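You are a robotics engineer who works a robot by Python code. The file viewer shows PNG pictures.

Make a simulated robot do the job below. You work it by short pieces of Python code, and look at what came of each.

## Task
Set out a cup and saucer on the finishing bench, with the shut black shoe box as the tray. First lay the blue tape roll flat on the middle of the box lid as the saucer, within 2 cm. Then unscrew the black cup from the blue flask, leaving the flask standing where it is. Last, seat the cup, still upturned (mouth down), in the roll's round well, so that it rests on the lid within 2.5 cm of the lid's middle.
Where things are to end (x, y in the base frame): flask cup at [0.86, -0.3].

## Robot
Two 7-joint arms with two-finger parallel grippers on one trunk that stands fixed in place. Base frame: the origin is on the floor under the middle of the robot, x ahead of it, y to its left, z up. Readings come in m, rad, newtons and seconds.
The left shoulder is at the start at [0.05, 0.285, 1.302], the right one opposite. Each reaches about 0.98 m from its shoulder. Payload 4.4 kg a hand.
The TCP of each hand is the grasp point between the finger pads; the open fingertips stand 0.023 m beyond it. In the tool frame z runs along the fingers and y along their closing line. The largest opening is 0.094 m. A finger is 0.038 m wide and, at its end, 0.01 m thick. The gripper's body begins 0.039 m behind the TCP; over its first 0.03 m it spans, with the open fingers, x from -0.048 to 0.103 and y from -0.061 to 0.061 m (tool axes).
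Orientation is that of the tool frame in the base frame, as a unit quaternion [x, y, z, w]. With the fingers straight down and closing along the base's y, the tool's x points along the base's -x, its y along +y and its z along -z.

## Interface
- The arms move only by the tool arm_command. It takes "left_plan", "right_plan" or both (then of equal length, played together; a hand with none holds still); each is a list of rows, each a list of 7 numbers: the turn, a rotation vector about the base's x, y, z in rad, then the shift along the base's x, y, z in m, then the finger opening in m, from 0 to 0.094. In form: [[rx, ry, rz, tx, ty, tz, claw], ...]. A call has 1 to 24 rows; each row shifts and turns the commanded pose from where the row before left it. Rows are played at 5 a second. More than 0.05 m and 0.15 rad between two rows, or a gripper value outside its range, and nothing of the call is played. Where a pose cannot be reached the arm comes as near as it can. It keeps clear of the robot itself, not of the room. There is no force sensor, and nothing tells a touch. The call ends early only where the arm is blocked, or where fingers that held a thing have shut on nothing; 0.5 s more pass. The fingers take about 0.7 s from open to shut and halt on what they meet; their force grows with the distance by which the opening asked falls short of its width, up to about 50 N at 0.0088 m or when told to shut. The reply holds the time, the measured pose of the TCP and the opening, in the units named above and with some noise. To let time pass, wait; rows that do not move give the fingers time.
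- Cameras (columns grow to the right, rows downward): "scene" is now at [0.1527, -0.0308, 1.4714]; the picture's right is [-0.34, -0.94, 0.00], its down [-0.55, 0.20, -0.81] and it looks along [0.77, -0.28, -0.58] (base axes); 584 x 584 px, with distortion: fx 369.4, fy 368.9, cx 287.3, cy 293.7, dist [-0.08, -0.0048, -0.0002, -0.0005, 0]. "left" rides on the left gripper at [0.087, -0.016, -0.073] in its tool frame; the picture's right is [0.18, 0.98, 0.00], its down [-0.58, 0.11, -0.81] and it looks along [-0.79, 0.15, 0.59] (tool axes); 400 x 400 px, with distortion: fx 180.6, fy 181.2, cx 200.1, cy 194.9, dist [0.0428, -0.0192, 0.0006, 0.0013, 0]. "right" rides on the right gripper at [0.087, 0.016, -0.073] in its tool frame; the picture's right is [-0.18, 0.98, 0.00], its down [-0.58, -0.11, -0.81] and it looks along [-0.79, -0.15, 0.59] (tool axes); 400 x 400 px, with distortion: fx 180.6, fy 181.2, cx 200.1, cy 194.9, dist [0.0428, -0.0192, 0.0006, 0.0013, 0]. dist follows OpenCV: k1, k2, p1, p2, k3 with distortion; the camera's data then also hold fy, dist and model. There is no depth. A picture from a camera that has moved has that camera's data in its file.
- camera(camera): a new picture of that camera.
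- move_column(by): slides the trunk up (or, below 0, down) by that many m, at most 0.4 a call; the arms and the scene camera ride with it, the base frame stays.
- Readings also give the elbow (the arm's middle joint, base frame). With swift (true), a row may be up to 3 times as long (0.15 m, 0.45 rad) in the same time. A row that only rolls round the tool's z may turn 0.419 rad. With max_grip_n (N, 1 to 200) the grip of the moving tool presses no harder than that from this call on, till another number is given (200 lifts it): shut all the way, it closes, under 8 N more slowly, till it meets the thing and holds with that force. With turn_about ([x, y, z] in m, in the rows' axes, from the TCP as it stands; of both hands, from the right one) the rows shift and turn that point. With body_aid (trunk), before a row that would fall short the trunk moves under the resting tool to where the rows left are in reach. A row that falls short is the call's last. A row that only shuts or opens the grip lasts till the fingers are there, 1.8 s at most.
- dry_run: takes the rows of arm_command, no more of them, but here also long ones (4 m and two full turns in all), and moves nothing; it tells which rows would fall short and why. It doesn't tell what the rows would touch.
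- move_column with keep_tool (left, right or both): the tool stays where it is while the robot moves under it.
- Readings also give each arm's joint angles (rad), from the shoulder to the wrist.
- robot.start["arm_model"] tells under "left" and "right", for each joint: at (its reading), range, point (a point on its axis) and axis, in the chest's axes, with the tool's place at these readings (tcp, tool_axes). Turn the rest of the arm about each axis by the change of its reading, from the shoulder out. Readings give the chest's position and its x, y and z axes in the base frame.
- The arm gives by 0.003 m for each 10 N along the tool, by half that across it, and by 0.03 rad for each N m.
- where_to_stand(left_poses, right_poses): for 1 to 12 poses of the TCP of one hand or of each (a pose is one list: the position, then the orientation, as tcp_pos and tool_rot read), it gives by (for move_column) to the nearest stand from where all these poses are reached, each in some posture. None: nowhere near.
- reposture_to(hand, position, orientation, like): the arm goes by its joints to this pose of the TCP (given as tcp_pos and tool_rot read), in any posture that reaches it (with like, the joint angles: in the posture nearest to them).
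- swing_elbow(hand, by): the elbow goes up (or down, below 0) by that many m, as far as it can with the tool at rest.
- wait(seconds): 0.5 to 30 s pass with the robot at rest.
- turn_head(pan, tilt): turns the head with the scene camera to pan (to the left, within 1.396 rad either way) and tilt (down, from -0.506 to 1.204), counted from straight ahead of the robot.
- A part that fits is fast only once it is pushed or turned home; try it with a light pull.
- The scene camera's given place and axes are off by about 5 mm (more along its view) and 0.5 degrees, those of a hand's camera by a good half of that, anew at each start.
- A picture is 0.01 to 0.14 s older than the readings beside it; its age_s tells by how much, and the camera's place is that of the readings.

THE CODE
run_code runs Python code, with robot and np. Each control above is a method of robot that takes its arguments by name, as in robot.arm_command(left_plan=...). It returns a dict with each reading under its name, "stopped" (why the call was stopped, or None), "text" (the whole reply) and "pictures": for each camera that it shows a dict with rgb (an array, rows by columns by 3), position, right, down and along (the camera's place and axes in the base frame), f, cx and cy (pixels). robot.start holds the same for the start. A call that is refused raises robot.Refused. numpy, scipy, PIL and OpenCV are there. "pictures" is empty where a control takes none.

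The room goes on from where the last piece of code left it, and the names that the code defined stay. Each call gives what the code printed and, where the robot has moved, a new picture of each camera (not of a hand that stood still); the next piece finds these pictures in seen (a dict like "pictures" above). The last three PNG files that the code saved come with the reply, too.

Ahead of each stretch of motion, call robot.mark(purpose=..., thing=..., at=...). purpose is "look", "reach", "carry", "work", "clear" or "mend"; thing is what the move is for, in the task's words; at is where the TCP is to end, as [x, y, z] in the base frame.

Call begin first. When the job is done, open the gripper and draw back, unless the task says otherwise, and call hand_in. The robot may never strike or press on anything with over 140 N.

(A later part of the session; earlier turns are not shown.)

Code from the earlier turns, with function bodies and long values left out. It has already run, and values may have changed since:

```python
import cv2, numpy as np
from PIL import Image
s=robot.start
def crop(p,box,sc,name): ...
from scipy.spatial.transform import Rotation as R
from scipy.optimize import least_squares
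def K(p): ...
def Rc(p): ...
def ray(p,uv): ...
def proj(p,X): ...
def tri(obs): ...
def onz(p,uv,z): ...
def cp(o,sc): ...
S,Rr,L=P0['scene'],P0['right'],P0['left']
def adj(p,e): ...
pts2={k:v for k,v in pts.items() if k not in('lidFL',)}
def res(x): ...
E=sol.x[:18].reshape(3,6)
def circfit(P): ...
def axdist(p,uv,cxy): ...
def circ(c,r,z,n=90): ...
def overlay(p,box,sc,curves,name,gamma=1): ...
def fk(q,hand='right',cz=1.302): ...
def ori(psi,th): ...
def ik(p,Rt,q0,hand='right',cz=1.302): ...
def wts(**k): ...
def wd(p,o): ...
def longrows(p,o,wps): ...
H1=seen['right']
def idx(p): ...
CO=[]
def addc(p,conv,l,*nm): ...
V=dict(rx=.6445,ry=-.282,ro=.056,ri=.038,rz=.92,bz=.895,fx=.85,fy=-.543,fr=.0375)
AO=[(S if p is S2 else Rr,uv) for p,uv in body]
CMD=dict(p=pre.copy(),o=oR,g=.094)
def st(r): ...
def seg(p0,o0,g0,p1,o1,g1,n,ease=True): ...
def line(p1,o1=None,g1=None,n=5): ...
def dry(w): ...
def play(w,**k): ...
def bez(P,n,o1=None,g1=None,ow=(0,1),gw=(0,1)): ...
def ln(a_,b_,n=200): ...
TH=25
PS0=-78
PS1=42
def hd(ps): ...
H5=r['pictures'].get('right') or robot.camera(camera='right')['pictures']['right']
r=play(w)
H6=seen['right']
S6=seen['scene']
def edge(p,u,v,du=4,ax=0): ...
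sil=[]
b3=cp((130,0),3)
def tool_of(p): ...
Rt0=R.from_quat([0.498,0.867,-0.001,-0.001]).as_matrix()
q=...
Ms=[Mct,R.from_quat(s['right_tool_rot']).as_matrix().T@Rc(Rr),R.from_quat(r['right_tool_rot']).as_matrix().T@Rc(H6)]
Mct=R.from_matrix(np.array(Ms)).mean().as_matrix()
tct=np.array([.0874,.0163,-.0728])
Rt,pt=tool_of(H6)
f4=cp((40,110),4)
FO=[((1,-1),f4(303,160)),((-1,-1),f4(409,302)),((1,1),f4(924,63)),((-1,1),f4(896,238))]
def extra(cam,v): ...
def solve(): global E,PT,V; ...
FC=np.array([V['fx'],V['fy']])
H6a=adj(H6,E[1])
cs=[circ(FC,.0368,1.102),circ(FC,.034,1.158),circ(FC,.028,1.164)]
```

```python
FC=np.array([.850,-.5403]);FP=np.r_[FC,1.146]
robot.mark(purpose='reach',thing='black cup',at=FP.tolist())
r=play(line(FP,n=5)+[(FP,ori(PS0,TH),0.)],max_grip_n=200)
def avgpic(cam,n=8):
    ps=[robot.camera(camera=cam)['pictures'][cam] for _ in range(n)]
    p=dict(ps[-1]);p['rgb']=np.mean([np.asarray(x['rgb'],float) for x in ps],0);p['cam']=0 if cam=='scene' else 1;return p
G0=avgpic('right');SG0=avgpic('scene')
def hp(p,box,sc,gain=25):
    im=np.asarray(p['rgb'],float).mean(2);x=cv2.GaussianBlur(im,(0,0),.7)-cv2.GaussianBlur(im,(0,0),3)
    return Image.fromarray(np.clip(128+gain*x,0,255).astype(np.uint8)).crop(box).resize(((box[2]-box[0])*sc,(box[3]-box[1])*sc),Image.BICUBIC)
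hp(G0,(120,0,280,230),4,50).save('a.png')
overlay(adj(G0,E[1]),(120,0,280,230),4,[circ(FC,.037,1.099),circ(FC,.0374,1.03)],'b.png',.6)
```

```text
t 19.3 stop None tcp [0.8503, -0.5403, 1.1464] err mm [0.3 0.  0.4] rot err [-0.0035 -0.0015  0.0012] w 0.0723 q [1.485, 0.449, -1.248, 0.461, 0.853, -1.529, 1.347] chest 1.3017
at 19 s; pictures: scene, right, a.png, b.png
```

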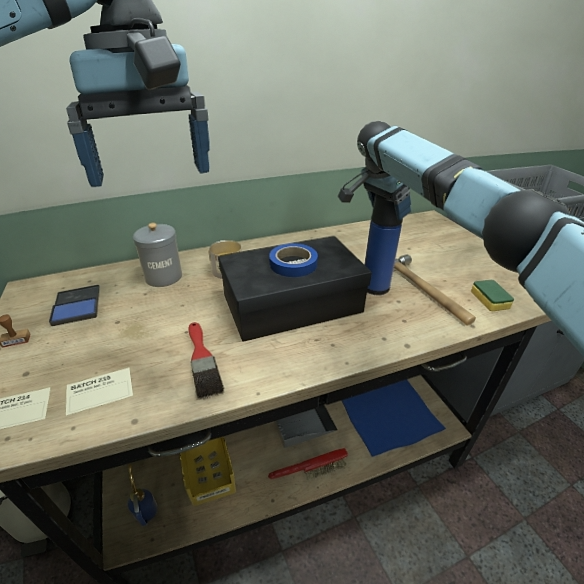

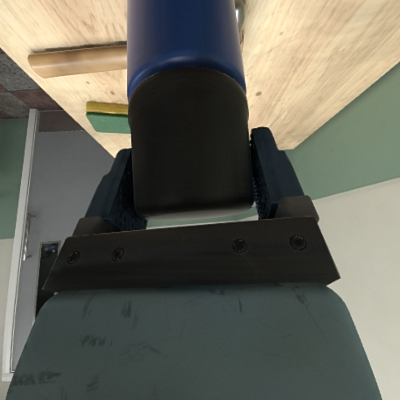

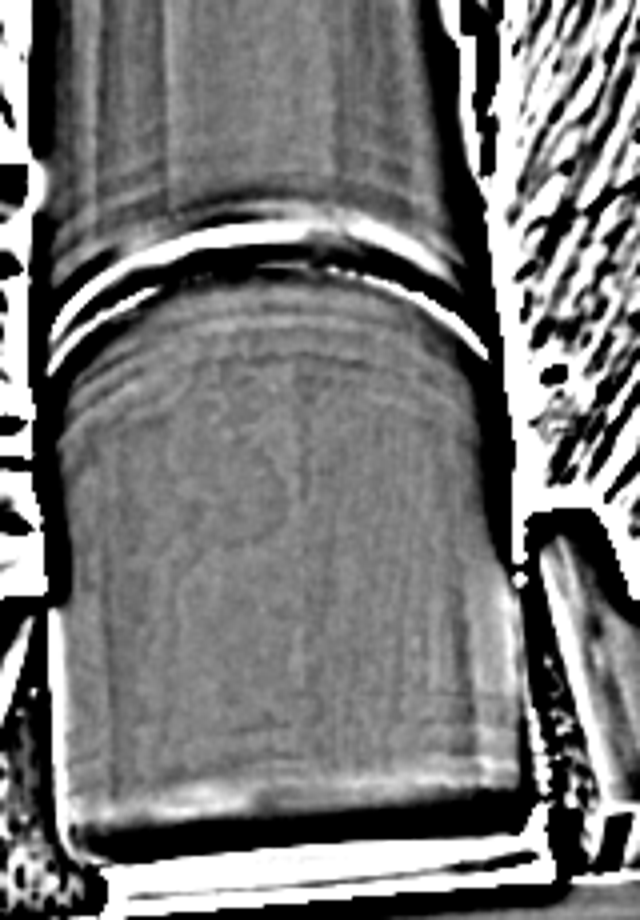

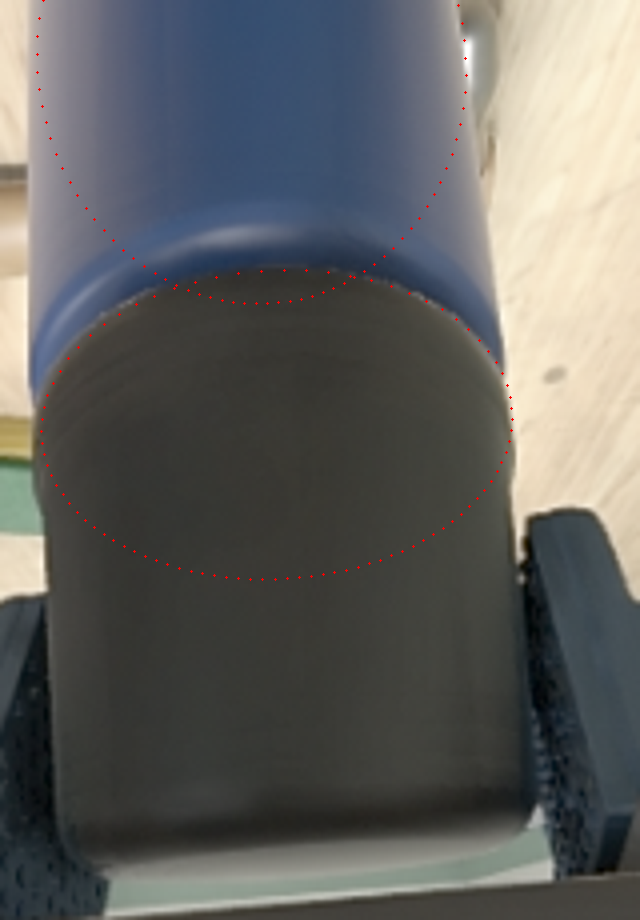

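```python
def defl(p=None,ps=None):
    p=p or robot.camera(camera='right')['pictures']['right']
    Rt,pt=tool_of(p);M=CMD['o'].as_matrix();rv=(R.from_matrix(Rt)*CMD['o'].inv()).as_rotvec()
    print('tool',pt,'d base mm',(pt-CMD['p'])*1e3,'d tool mm',M.T@(pt-CMD['p'])*1e3,'rot base',rv,'rot tool',M.T@rv)
    return pt,Rt
defl(G0)
robot.mark(purpose='work',thing='black cup',at=FP.tolist())
r=play(line(FP-[0,0,.006],n=2))
G1=avgpic('right');defl(G1)
def flaskfit(p,rows=(3,15,27,39,51,63),pr=True):
    pa=adj(p,E[1]);out=[]
    for v in rows:
        ul=127.5;ur=np.interp(v,[0,75],[234,244])
        A_,B_=edge(p,ul,v,5),edge(p,ur,v,5);x,y=axdist(pa,A_,FC),axdist(pa,B_,FC)
        if pr:print(v,round(A_[0],2),round(B_[0],2),'z %.3f off %.4f r %.4f'%(x[1],(x[0]+y[0])/2,(y[0]-x[0])/2))
flaskfit(G0);flaskfit(G1)
```

```text
tool [ 0.849  -0.5388  1.1468] d base mm [-0.9583  1.5474  0.7961] d tool mm [ 1.2159 -0.6156 -1.4454] rot base [-0.0039 -0.0018  0.0024] rot tool [-0.0019 -0.0042 -0.0018]
t 20.2 stop None tcp [0.8484, -0.5394, 1.1466] err mm [-1.6  0.9  6.6] rot err [-0.0035 -0.004   0.0033] w 0.0723 q [1.482, 0.449, -1.246, 0.463, 0.85, -1.525, 1.351] chest 1.3034
tool [ 0.8486 -0.5383  1.1469] d base mm [-1.3564  2.0028  6.8609] d tool mm [-0.8685 -0.9104 -7.1651] rot base [-0.0059 -0.0063  0.0048] rot tool [-0.0066 -0.0071 -0.0023]
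3 126.73 234.51 z 1.023 off -0.0007 r 0.0380
15 124.59 235.5 z 1.034 off -0.0015 r 0.0384
27 126.53 241.31 z 1.043 off 0.0003 r 0.0390
39 126.58 243.2 z 1.052 off 0.0004 r 0.0391
51 127.29 241.61 z 1.061 off -0.0004 r 0.0379
63 126.76 242.24 z 1.070 off -0.0008 r 0.0378
3 126.72 234.35 z 1.022 off -0.0006 r 0.0380
15 124.62 235.54 z 1.033 off -0.0014 r 0.0385
27 126.52 241.11 z 1.042 off 0.0003 r 0.0391
39 126.48 243.2 z 1.051 off 0.0004 r 0.0392
51 127.34 241.46 z 1.060 off -0.0004 r 0.0379
63 126.61 242.28 z 1.069 off -0.0009 r 0.0379
at 20 s; pictures: scene
```

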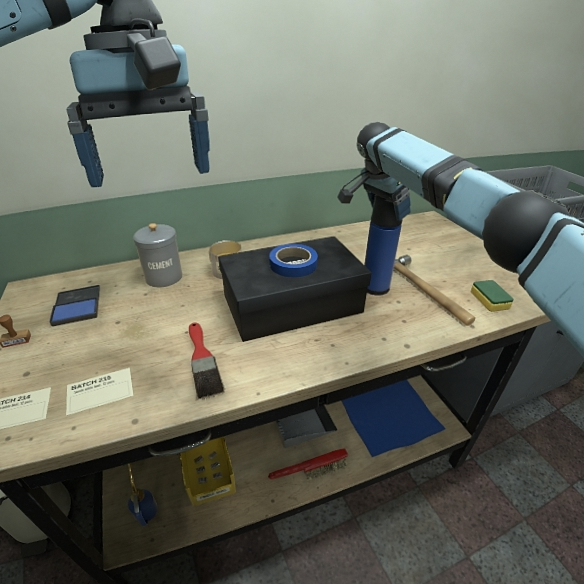

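```python
def shift(p,q,box):
    A=np.asarray(p['rgb'],np.float32).mean(2);B=np.asarray(q['rgb'],np.float32).mean(2)
    W=np.array([[1,0,box[0]],[0,1,box[1]]],np.float32)
    try: cc,W=cv2.findTransformECC(A[box[1]:box[3],box[0]:box[2]],B,W,cv2.MOTION_TRANSLATION,(3,100,1e-6),None,3)
    except Exception: return None
    return np.round(W[:,2]-box[:2],2),round(cc,3)
for nm,bx in dict(sponge=(80,95,124,140),hammer=(20,40,70,85),wood=(290,30,370,90),rim=(135,55,240,100),door=(10,220,50,280)).items(): print(nm,shift(G0,G1,bx))
SG1=avgpic('scene')
for nm,bx in dict(top=(362,218,404,240),base=(364,278,396,298),box=(220,290,260,340),tin=(130,220,185,290)).items(): print(nm,shift(S6,SG0,bx),shift(SG0,SG1,bx))
print(SG0['position'],SG1['position'])
```

```text
sponge (array([ 0.1 , -0.19]), 0.998)
hammer (array([0.02, 0.07]), 0.999)
wood (array([-0.22, -1.01]), 0.995)
rim (array([ 0.02, -0.02]), 0.999)
door (array([0.29, 0.15]), 0.995)
top (array([0.14, 0.42]), 0.994) (array([-0.34,  0.72]), 0.998)
base (array([0.04, 0.5 ]), 0.997) (array([-0.12,  0.25]), 0.999)
box (array([0.02, 0.28]), 0.999) (array([ 0.03, -0.08]), 0.999)
tin (array([0.18, 0.45]), 0.996) (array([0.3 , 0.38]), 0.996)
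[ 0.1528 -0.0308  1.472 ] [ 0.1512 -0.03    1.4724]
at 20 s; pictures: none, as the robot has not moved
```

```python
def pr(dz): return np.array([.18*dz,-.09*dz,-dz])
robot.mark(purpose='work',thing='black cup',at=FP.tolist())
w=[(FP+pr(.012),ori(PS0,TH),0.)]+[(FP+pr(.012),ori(PS0+x,TH),0.) for x in(3,8,14,20)]
r=play(w)
G2=avgpic('right');defl(G2);SG2=avgpic('scene')
print(shift(G1,G2,(135,55,240,100)))
for nm,bx in dict(top=(362,218,404,240),base=(364,278,396,298),sponge=(468,275,518,315),tin=(130,220,185,290)).items(): print(nm,shift(SG0,SG2,bx))
im=Image.new('L',(1280,560));im.paste(hp(G1,(120,0,280,140),4,50),(0,0));im.paste(hp(G2,(120,0,280,140),4,50),(640,0));im.save('a.png')
```

```text
t 21.7 stop None tcp [0.8486, -0.5395, 1.1464] err mm [-3.56  1.88 12.4 ] rot err [-0.003  -0.0013 -0.0114] w 0.0723 q [1.442, 0.545, -1.211, 0.639, 0.883, -1.45, 1.093] chest 1.3036
tool [ 0.8496 -0.5391  1.1468] d base mm [-2.5659  2.272  12.7758] d tool mm [ -2.4207  -0.9721 -12.9678] rot base [-0.0037 -0.0031 -0.0113] rot tool [ 0.0042 -0.0048  0.0105]
(array([-1.11, -0.45]), 0.896)
top (array([-0.3 ,  1.02]), 0.994)
base (array([-0.34,  0.76]), 0.991)
sponge (array([-0.63,  0.47]), 0.992)
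tin (array([0.51, 0.58]), 0.995)
at 22 s; pictures: scene, right, a.png
```

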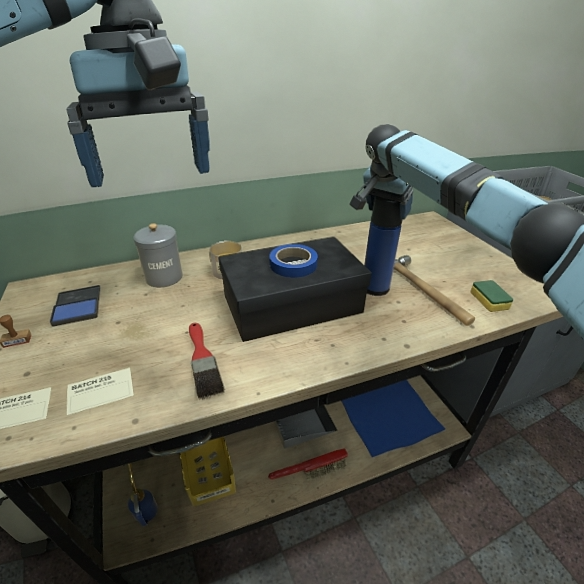

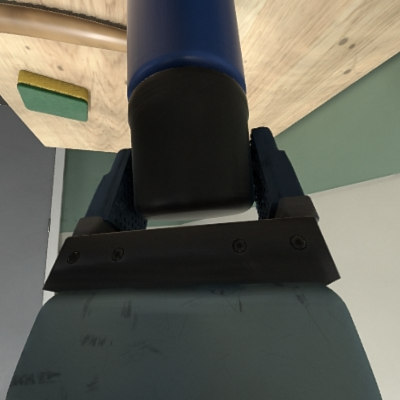

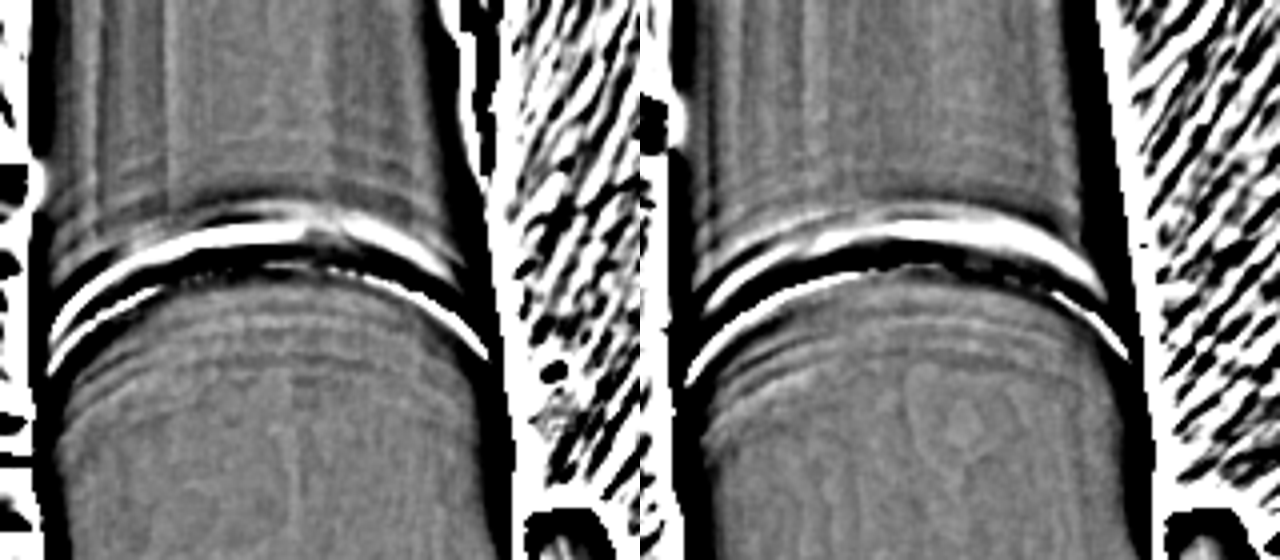

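```python
from scipy.ndimage import map_coordinates,gaussian_filter1d
import matplotlib; 
```

```text
Traceback (most recent call last):
  File "code27", line 3, in <module>
    import matplotlib;
    ^^^^^^^^^^^^^^^^^
ModuleNotFoundError: No module named 'matplotlib'
at 22 s; pictures: none, as the robot has not moved
```

```python
from scipy.ndimage import map_coordinates,gaussian_filter1d
G0a=adj(G0,E[1])
az=np.radians(102+np.arange(-60,61,.5));zs=np.arange(1.065,1.125,.0002)
XX=np.array([[FC[0]+.0374*np.cos(t),FC[1]+.0374*np.sin(t),z] for z in zs for t in az]);UV=proj(G0a,XX)
def unwrap(p): return np.stack([map_coordinates(np.asarray(p['rgb'],float)[...,c],[UV[:,1],UV[:,0]],order=3).reshape(len(zs),len(az)) for c in range(3)],-1)
def show(ps,name):
    U=[unwrap(p)[::-1] for p in ps]
    im=np.hstack([np.clip(255*(u/110).clip(0)**.7,0,255) for u in U]).astype(np.uint8)
    Image.fromarray(im).resize((im.shape[1]*2,im.shape[0]*2),Image.BICUBIC).save(name)
    for u in U:
        u=u[::-1];bl=(u[...,2]-u[...,0])[:,60:180].mean(1);gr=np.gradient(gaussian_filter1d(bl,2))
        pk=[i for i in range(1,len(gr)-1) if gr[i]<gr[i-1] and gr[i]<gr[i+1] and gr[i]<-.2]
        print([(round(zs[i]+.0002*.5*(gr[i-1]-gr[i+1])/(gr[i-1]-2*gr[i]+gr[i+1]),5),round(gr[i],2)) for i in pk])
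show([G0,G1,G2],'a.png')
```

```text
[(np.float64(1.09305), np.float64(-1.26)), (np.float64(1.09851), np.float64(-3.09))]
[(np.float64(1.09305), np.float64(-1.26)), (np.float64(1.0985), np.float64(-3.07))]
[(np.float64(1.09325), np.float64(-0.85)), (np.float64(1.09837), np.float64(-2.97))]
at 22 s; pictures: a.png
```

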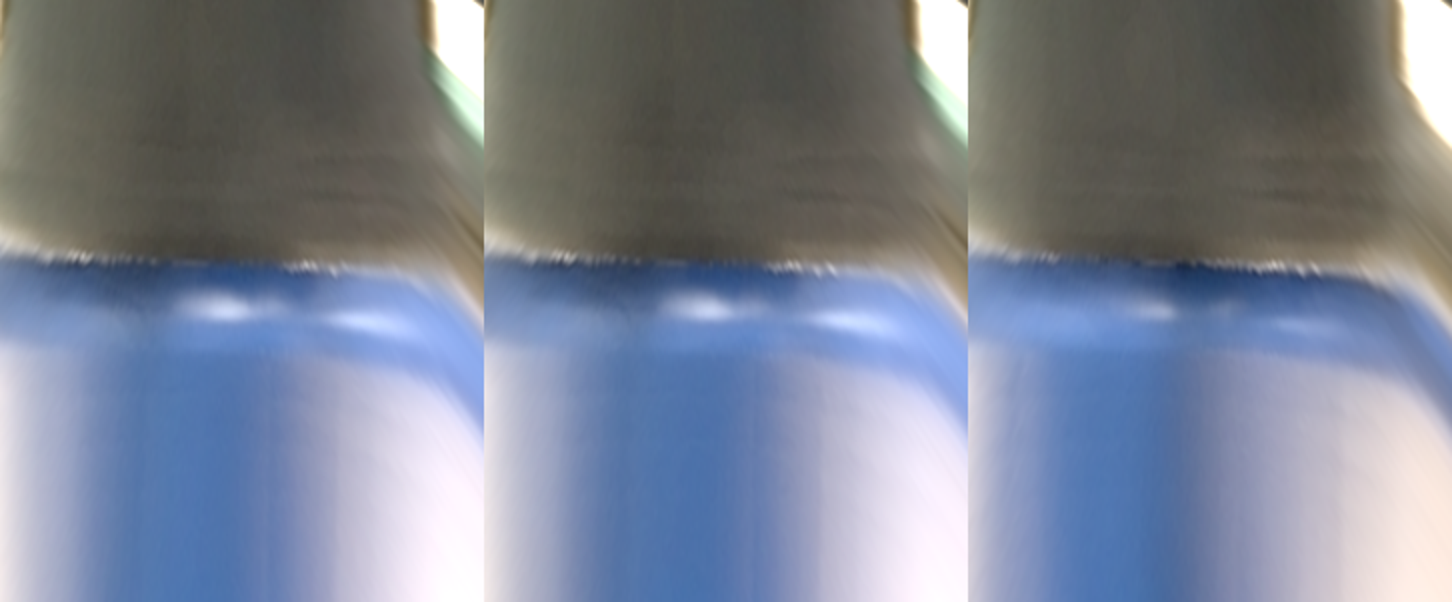

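```python
w=[(FP+pr(.012)+[.0008,-.0004,0],ori(PS0+x,TH),0.) for x in(26,33,40,47,54,60)]
r=play(w)
G3=avgpic('right');defl(G3);SG3=avgpic('scene')
def scn(a_,b_):
    for nm,bx in dict(top=(362,228,404,250),base=(364,278,396,298),sponge=(468,275,518,315),roll=(265,238,322,280),tin=(130,220,185,290)).items(): print(nm,shift(a_,b_,bx))
scn(SG0,SG3)
show([G1,G2,G3],'a.png')
```

```text
t 23.3 stop None tcp [0.849, -0.5393, 1.1449] err mm [-3.96  2.48 10.9 ] rot err [-0.0009 -0.0004 -0.0069] w 0.0723 q [1.4, 0.663, -1.166, 0.778, 1.093, -1.279, 0.407] chest 1.3028
tool [ 0.8492 -0.5394  1.1452] d base mm [-3.7513  2.3636 11.1967] d tool mm [ -0.8365   1.0887 -11.9641] rot base [-0.0006 -0.0041 -0.0052] rot tool [ 0.0015 -0.0041  0.005 ]
top (array([0.1 , 1.65]), 0.991)
base (array([0.08, 0.25]), 0.987)
sponge (array([-0.48,  0.29]), 0.992)
roll (array([0.25, 0.3 ]), 0.995)
tin (array([0.52, 0.36]), 0.996)
[(np.float64(1.09305), np.float64(-1.26)), (np.float64(1.0985), np.float64(-3.07))]
[(np.float64(1.09325), np.float64(-0.85)), (np.float64(1.09837), np.float64(-2.97))]
[(np.float64(1.09336), np.float64(-1.42)), (np.float64(1.0981), np.float64(-3.27))]
at 23 s; pictures: scene, right, a.png
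```

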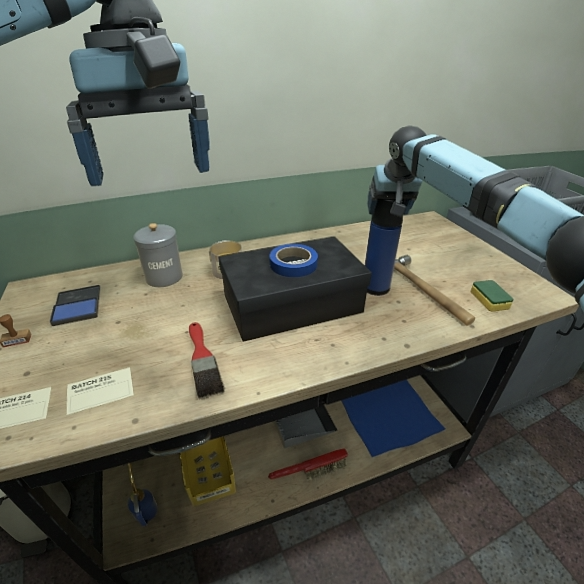

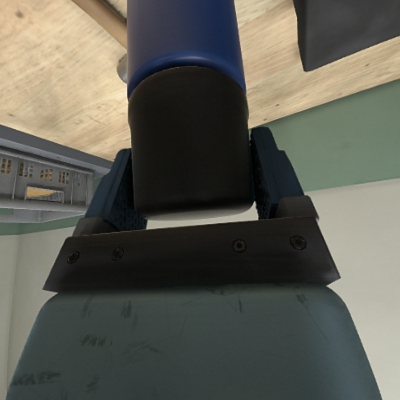

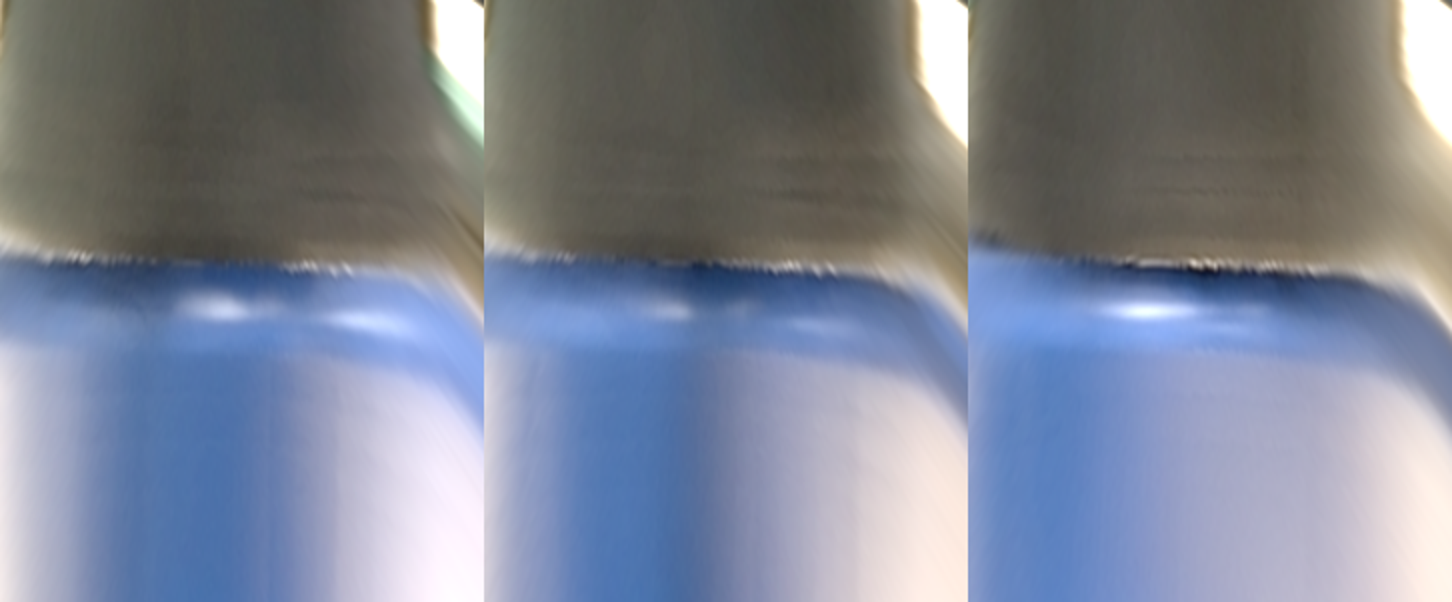

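```python
w=[(FP+pr(dz)+[.0005,-.0002,0],ori(PS0+x,TH),0.) for x,dz in zip(np.linspace(67.5,120,8),np.linspace(.0115,.008,8))]
r=play(w)
G4=avgpic('right');defl(G4);SG4=avgpic('scene');scn(SG0,SG4)
show([G1,G3,G4],'a.png')
```

```text
t 25.3 stop None tcp [0.8503, -0.5411, 1.1461] err mm [-1.64  0.12  8.1 ] rot err [ 0.001  -0.0034 -0.0043] w 0.0723 q [1.435, 0.569, -1.023, 0.438, 1.442, -1.393, -0.93] chest 1.303
tool [ 0.8497 -0.5407  1.1472] d base mm [-2.2291  0.5271  9.177 ] d tool mm [-2.6967  1.8833 -8.8682] rot base [ 0.0027 -0.0049 -0.0038] rot tool [ 0.0027 -0.0055  0.0029]
top (array([0.72, 1.89]), 0.985)
base (array([0.65, 0.02]), 0.979)
sponge (array([-0.54,  0.49]), 0.984)
roll (array([0.23, 0.48]), 0.994)
tin (array([0.41, 0.41]), 0.996)
[(np.float64(1.09305), np.float64(-1.26)), (np.float64(1.0985), np.float64(-3.07))]
[(np.float64(1.09336), np.float64(-1.42)), (np.float64(1.0981), np.float64(-3.27))]
[(np.float64(1.09302), np.float64(-0.43)), (np.float64(1.09829), np.float64(-3.6))]
at 25 s; pictures: scene, right, a.png
```

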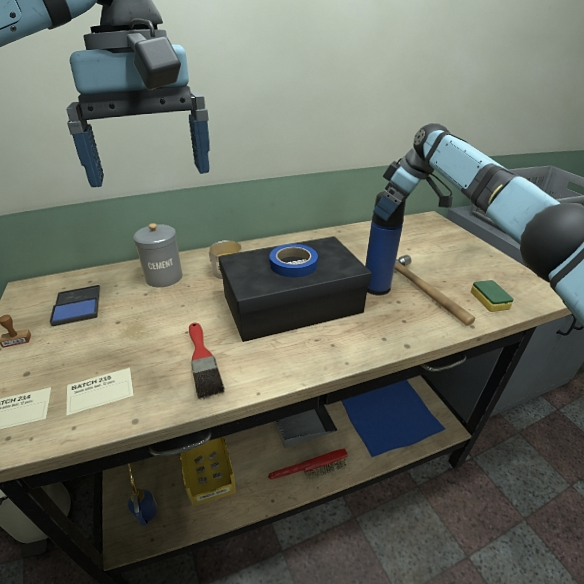

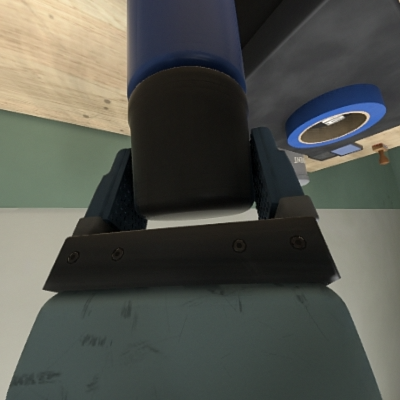

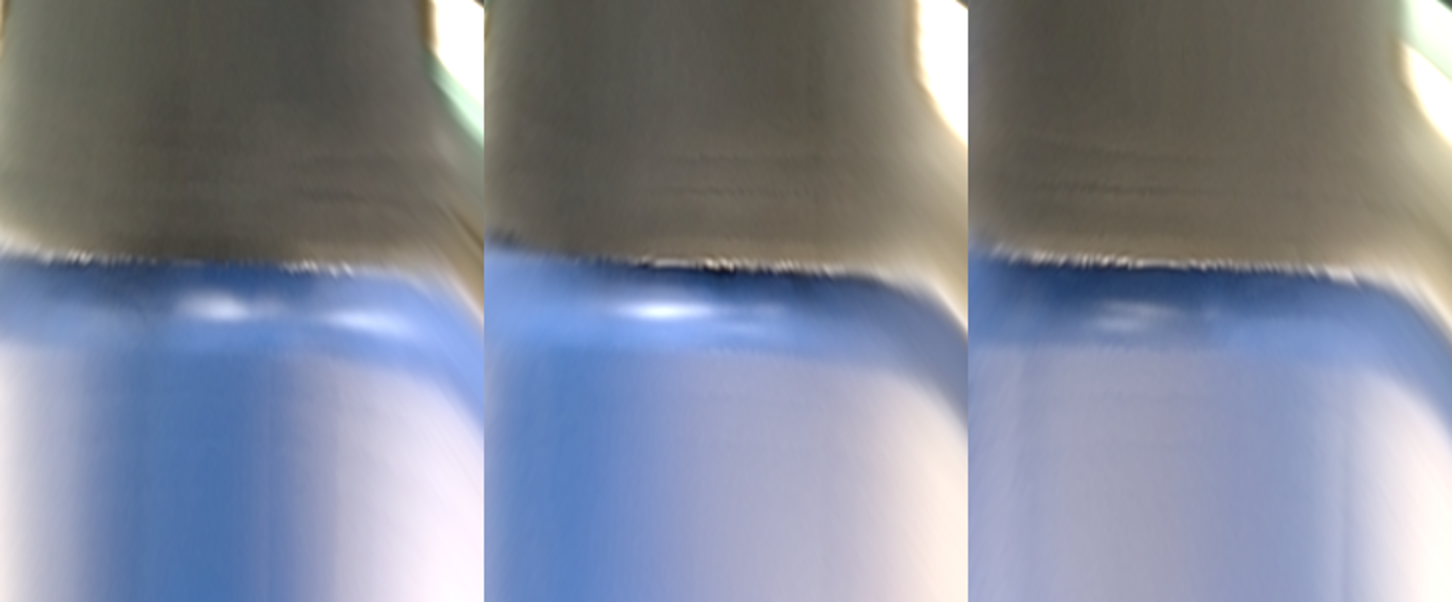

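```python
G4=avgpic('right',24)
im=Image.new('L',(1280,1120))
for i,p in enumerate((G1,G2,G3,G4)): im.paste(hp(p,(120,0,280,140),4,60),(640*(i%2),560*(i//2)))
im.save('a.png')
im=Image.new('RGB',(1300,700))
for i,p in enumerate((G1,G2,G3,G4)):
    x=Image.fromarray(np.clip(255*(p['rgb']/160)**.7,0,255).astype(np.uint8)).crop((122,40,252,110)).resize((650,350),Image.BICUBIC);im.paste(x,(650*(i%2),350*(i//2)))
im.save('b.png')
im=Image.new('RGB',(1750,700))
for i,p in enumerate((S,SG1,SG2,SG3,SG4)):
    x=Image.fromarray(np.clip(255*(np.asarray(p['rgb'])/170)**.8,0,255).astype(np.uint8)).crop((360,200,410,300)).resize((350,700),Image.BICUBIC);im.paste(x,(350*i,0))
im.save('c.png')
```

```text
at 25 s; pictures: a.png, b.png, c.png
```

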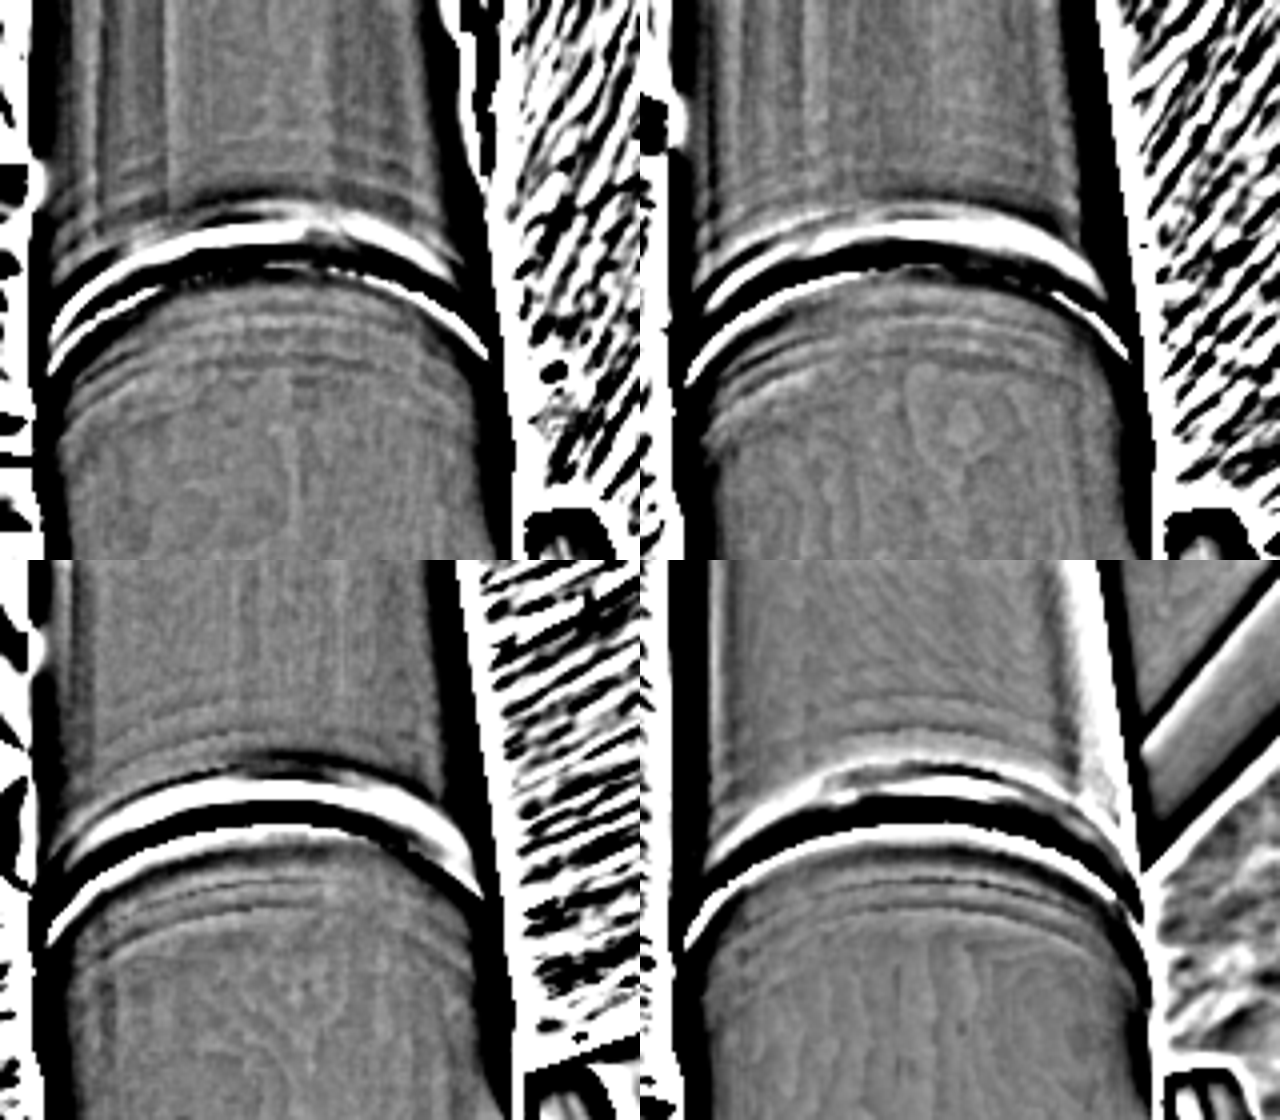

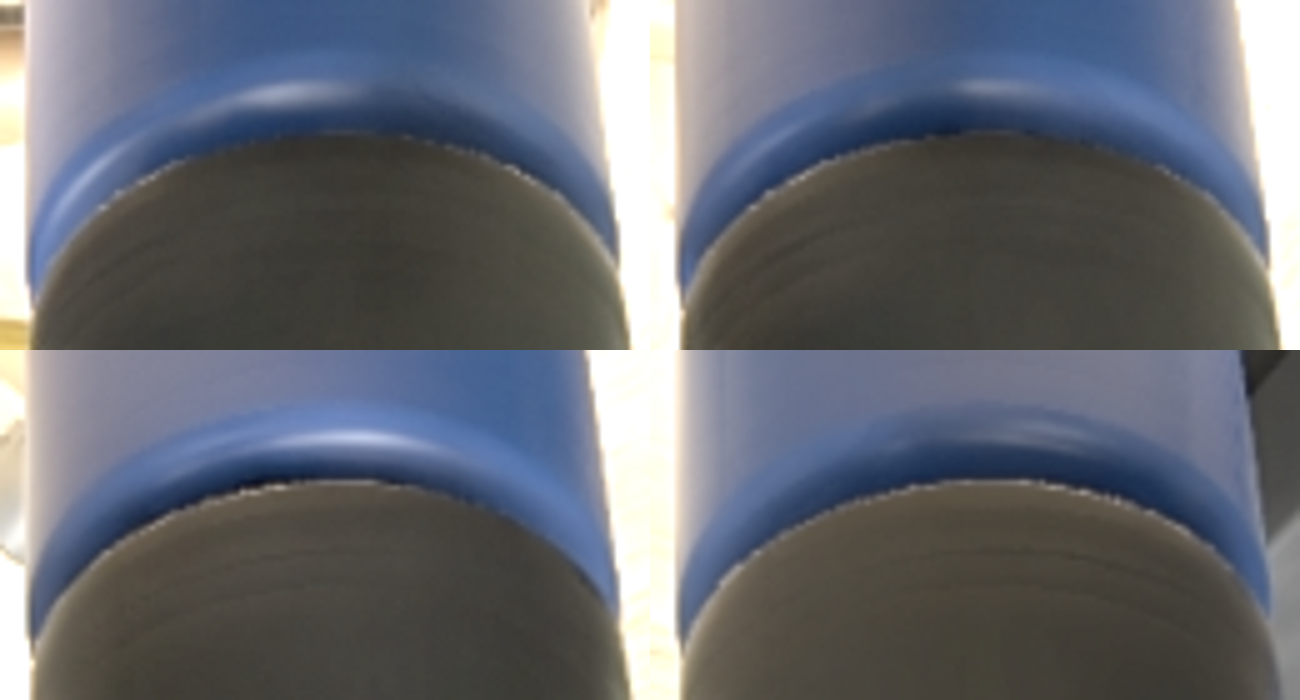

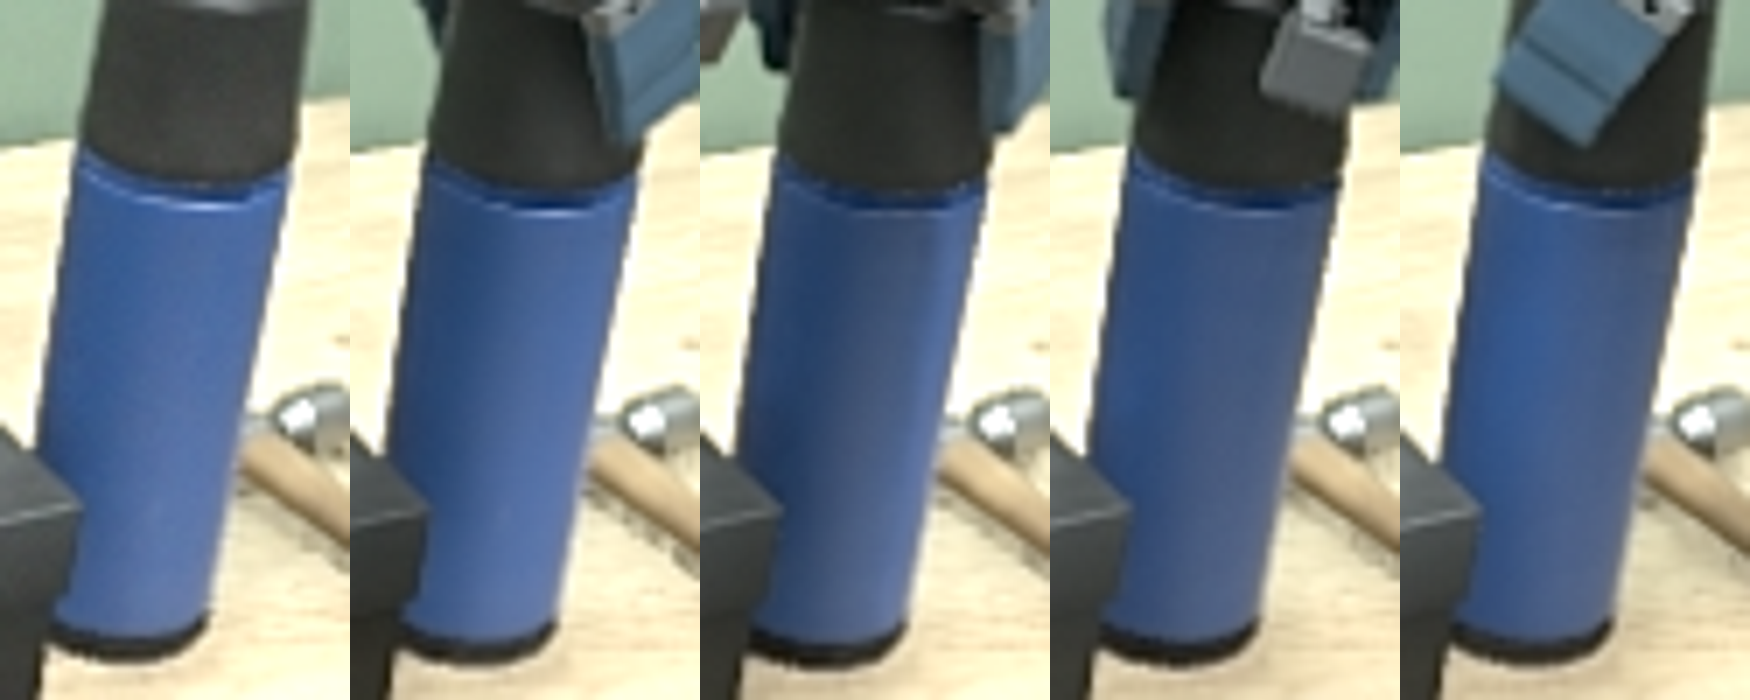

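```python
def regS(p):
    A=np.asarray(SG0['rgb'],np.float32).mean(2);B=np.asarray(p['rgb'],np.float32).mean(2)
    m=np.zeros(A.shape,np.uint8);m[300:470,20:530]=1;m[230:300,20:215]=1;m[255:300,408:520]=1;m[325:395,280:360]=0
    hpf=lambda x:cv2.GaussianBlur(x,(0,0),.8)-cv2.GaussianBlur(x,(0,0),4)
    cc,W=cv2.findTransformECC(hpf(A),hpf(B),np.eye(2,3,dtype=np.float32),cv2.MOTION_AFFINE,(3,200,1e-7),m,1)
    q=dict(SG0);q['rgb']=cv2.warpAffine(np.asarray(p['rgb'],np.float32),W,(584,584),flags=cv2.INTER_CUBIC|cv2.WARP_INVERSE_MAP);return q
def cross(l,x0):
    th=(l[:2].mean()+l[-2:].mean())/2;sg=np.sign(l-th);i=np.where(sg[:-1]!=sg[1:])[0][0];return x0+i+(th-l[i])/(l[i+1]-l[i])
def foot(p):
    im=regS(p)['rgb'][...,0]
    return np.array([np.mean([cross(im[v,385:396],385) for v in range(281,287)]),np.mean([cross(im[292:299,u],292) for u in range(375,381)]),np.mean([cross(im[v,395:406],395) for v in range(230,237)]),np.mean([cross(im[v,364:375],364) for v in range(230,237)])])
for p in (S,S6,SG0,SG1,SG2,SG3,SG4): print(foot(p))
```

```text
[389.8276 294.519  399.6431 368.4809]
[389.8928 294.4974 399.5724 368.4674]
[389.8383 294.5321 399.6255 368.4934]
[389.8251 294.4027 399.5181 368.3983]
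[389.9062 294.6822 399.6314 368.5429]
[390.1315 294.5791 399.8642 368.7853]
[390.5804 294.311  400.5461 369.5111]
at 25 s; pictures: none, as the robot has not moved
```

```python
RAD=np.array([.95,-.31,0])
def pr2(dz,ps): return dz*(.125*hd(ps)+.15*RAD-[0,0,1])
robot.mark(purpose='mend',thing='blue flask',at=FP.tolist())
w=[(FP+pr2(.008,ps),ori(ps,TH),0.) for ps in np.linspace(PS1,PS0,16)[1:]]
r=play(w)
G5=avgpic('right');defl(G5);SG5=avgpic('scene');print(foot(SG5))
show([G0,G1,G5],'a.png')
for nm,bx in dict(sponge=(80,95,124,140),hammer=(20,40,70,85),wood=(290,30,370,90),rim=(135,55,240,100),door=(10,220,50,280)).items(): print(nm,shift(G1,G5,bx))
```

```text
t 28.7 stop None tcp [0.8493, -0.5395, 1.1463] err mm [-2.0479  2.1501  8.3   ] rot err [-0.0039 -0.0001  0.0082] w 0.0723 q [1.48, 0.44, -1.23, 0.442, 0.836, -1.522, 1.332] chest 1.3029
tool [ 0.8496 -0.5386  1.1457] d base mm [-1.7763  3.0915  7.6787] d tool mm [-0.1699 -1.0947 -8.3933] rot base [-0.0055 -0.0027  0.0079] rot tool [-0.0047 -0.0059 -0.0065]
[390.557  294.5742 400.5665 369.4378]
[(np.float64(1.09305), np.float64(-1.26)), (np.float64(1.09851), np.float64(-3.09))]
[(np.float64(1.09305), np.float64(-1.26)), (np.float64(1.0985), np.float64(-3.07))]
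[(np.float64(1.09281), np.float64(-1.33)), (np.float64(1.09832), np.float64(-3.19))]
sponge (array([-0.75, -0.54]), 0.994)
hammer (array([-1.02, -1.4 ]), 0.994)
wood (array([-0.01,  0.92]), 0.997)
rim (array([ 0.34, -0.32]), 0.995)
door (array([-2.16, -0.42]), 0.995)
at 29 s; pictures: scene, right, a.png
```

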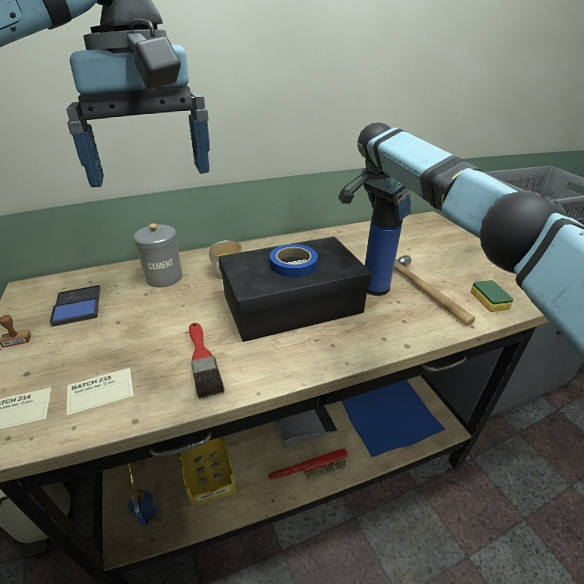

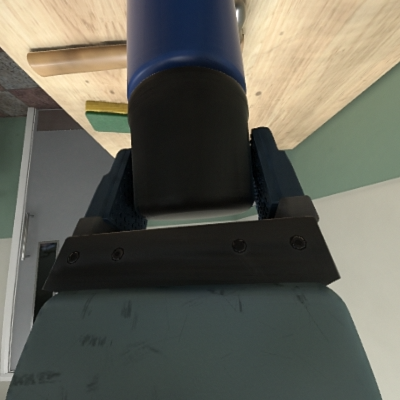

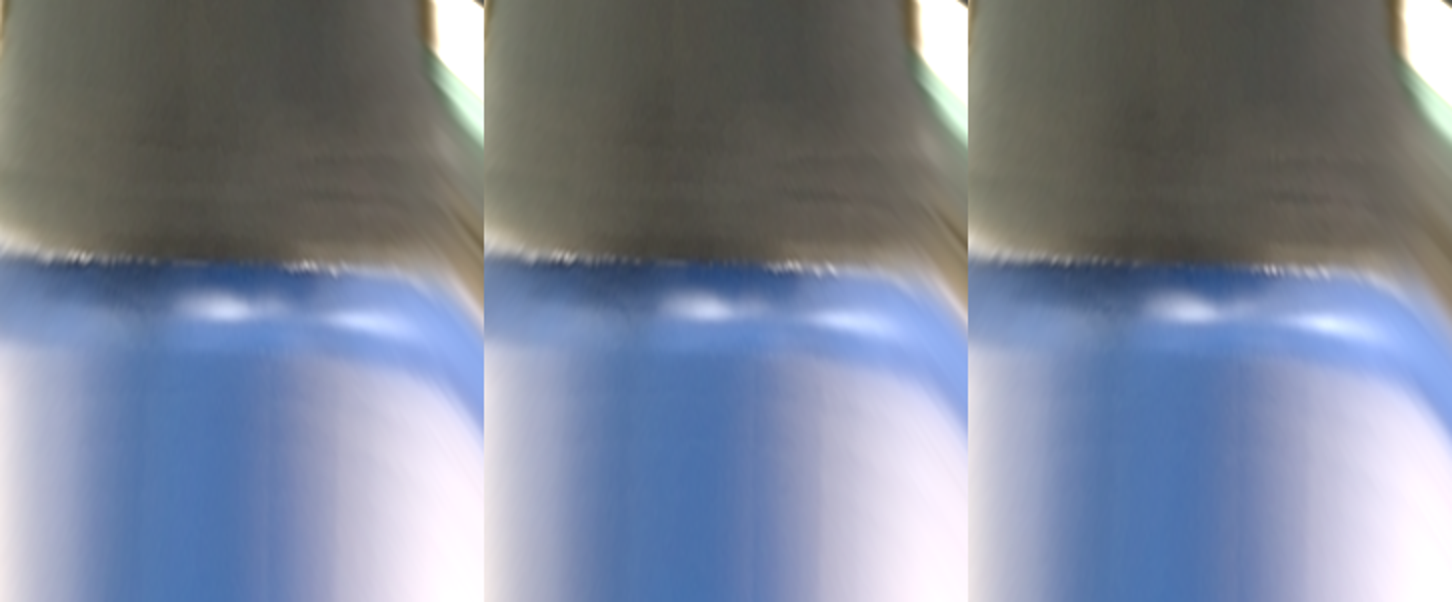

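```python
AX=np.array([.8497,-.5398,1.146])
def tcpat(ps,dz,z=0): return AX+.001*hd(ps)+pr2(dz,ps)+[0,0,z]
robot.mark(purpose='work',thing='black cup',at=AX.tolist())
r=play([(tcpat(PS0,dz),ori(PS0,TH),0.) for dz in(.013,.018,.021)])
G6=avgpic('right');defl(G6);SG6=avgpic('scene');print(foot(SG6))
show([G1,G5,G6],'a.png')
for nm,bx in dict(sponge=(80,95,124,140),hammer=(20,40,70,85),wood=(290,30,370,90),rim=(135,55,240,100),door=(10,220,50,280)).items(): print(nm,shift(G5,G6,bx))
```

```text
t 29.6 stop None tcp [0.8492, -0.5392, 1.1462] err mm [-4.2462  5.1223 21.2   ] rot err [-0.0066 -0.001   0.0054] w 0.0723 q [1.484, 0.417, -1.225, 0.394, 0.831, -1.504, 1.316] chest 1.3028
tool [ 0.8487 -0.5389  1.1467] d base mm [-4.7181  5.4069 21.695 ] d tool mm [ -3.4864  -3.4908 -22.312 ] rot base [-0.0073 -0.0031  0.0074] rot tool [-0.0045 -0.0078 -0.0061]
[390.4431 294.6207 400.2058 369.1731]
[(np.float64(1.09305), np.float64(-1.26)), (np.float64(1.0985), np.float64(-3.07))]
[(np.float64(1.09281), np.float64(-1.33)), (np.float64(1.09832), np.float64(-3.19))]
[(np.float64(1.09283), np.float64(-1.53)), (np.float64(1.09833), np.float64(-3.33))]
sponge (array([0.48, 0.15]), 0.998)
hammer (array([0.64, 0.47]), 0.998)
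wood (array([ 0.44, -0.66]), 0.997)
rim (array([ 0.57, -0.06]), 0.991)
door (array([1.11, 0.29]), 0.995)
at 30 s; pictures: scene, left, a.png
```

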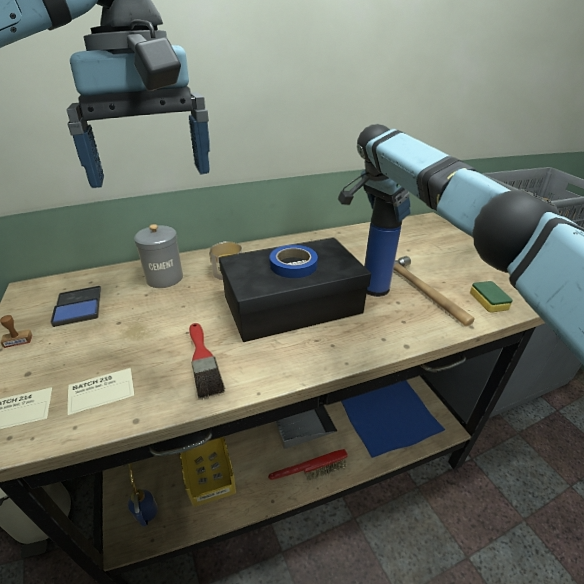

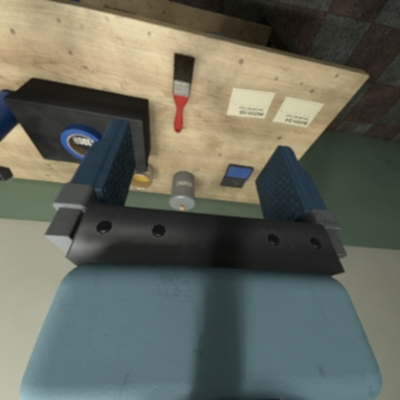

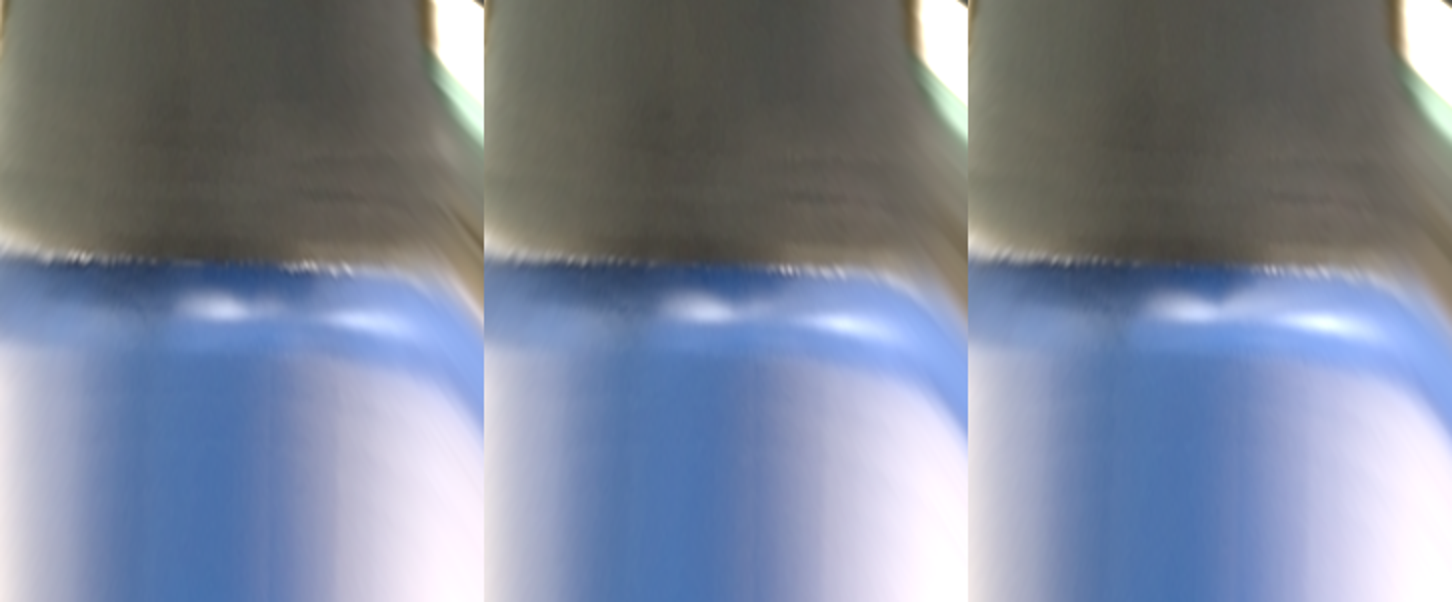

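```python
def pr2(dz,ps): return dz*(.125*hd(ps)+.18*RAD-[0,0,1])
r=play([(tcpat(PS0+x,.021),ori(PS0+x,TH),0.) for x in(3,8,14,20)])
G7=avgpic('right');defl(G7);SG7=avgpic('scene');print(foot(SG7))
show([G2,G7],'a.png')
for nm,bx in dict(sponge=(15,65,95,125),hammer=(20,0,110,55),wood=(290,10,370,70),rim=(135,55,240,100),door=(35,160,66,250),wall=(335,170,395,230)).items(): print(nm,shift(G2,G7,bx))
```

```text
t 30.9 stop None tcp [0.8499, -0.5393, 1.1473] err mm [-5.312  4.746 22.3  ] rot err [-0.0052 -0.0016 -0.0235] w 0.0723 q [1.459, 0.531, -1.255, 0.597, 0.916, -1.431, 1.091] chest 1.3033
tool [ 0.851  -0.539   1.1479] d base mm [-4.1798  5.0718 22.89  ] d tool mm [ -3.7681  -0.857  -23.4992] rot base [-0.0046 -0.0035 -0.0217] rot tool [ 0.0087 -0.0058  0.0199]
[389.6308 294.4388 399.1939 368.2841]
[(np.float64(1.09325), np.float64(-0.85)), (np.float64(1.09837), np.float64(-2.97))]
[(np.float64(1.09305), np.float64(-0.91)), (np.float64(1.09817), np.float64(-2.84))]
sponge (array([0.17, 0.1 ]), 0.998)
hammer (array([-0.59, -0.2 ]), 0.992)
wood (array([ 1.02, -2.26]), 0.993)
rim (array([ 0.05, -0.46]), 0.996)
door (array([ 1.88, -2.64]), 0.993)
wall (array([-0.75, -0.25]), 1.0)
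at 31 s; pictures: scene, right, a.png
```

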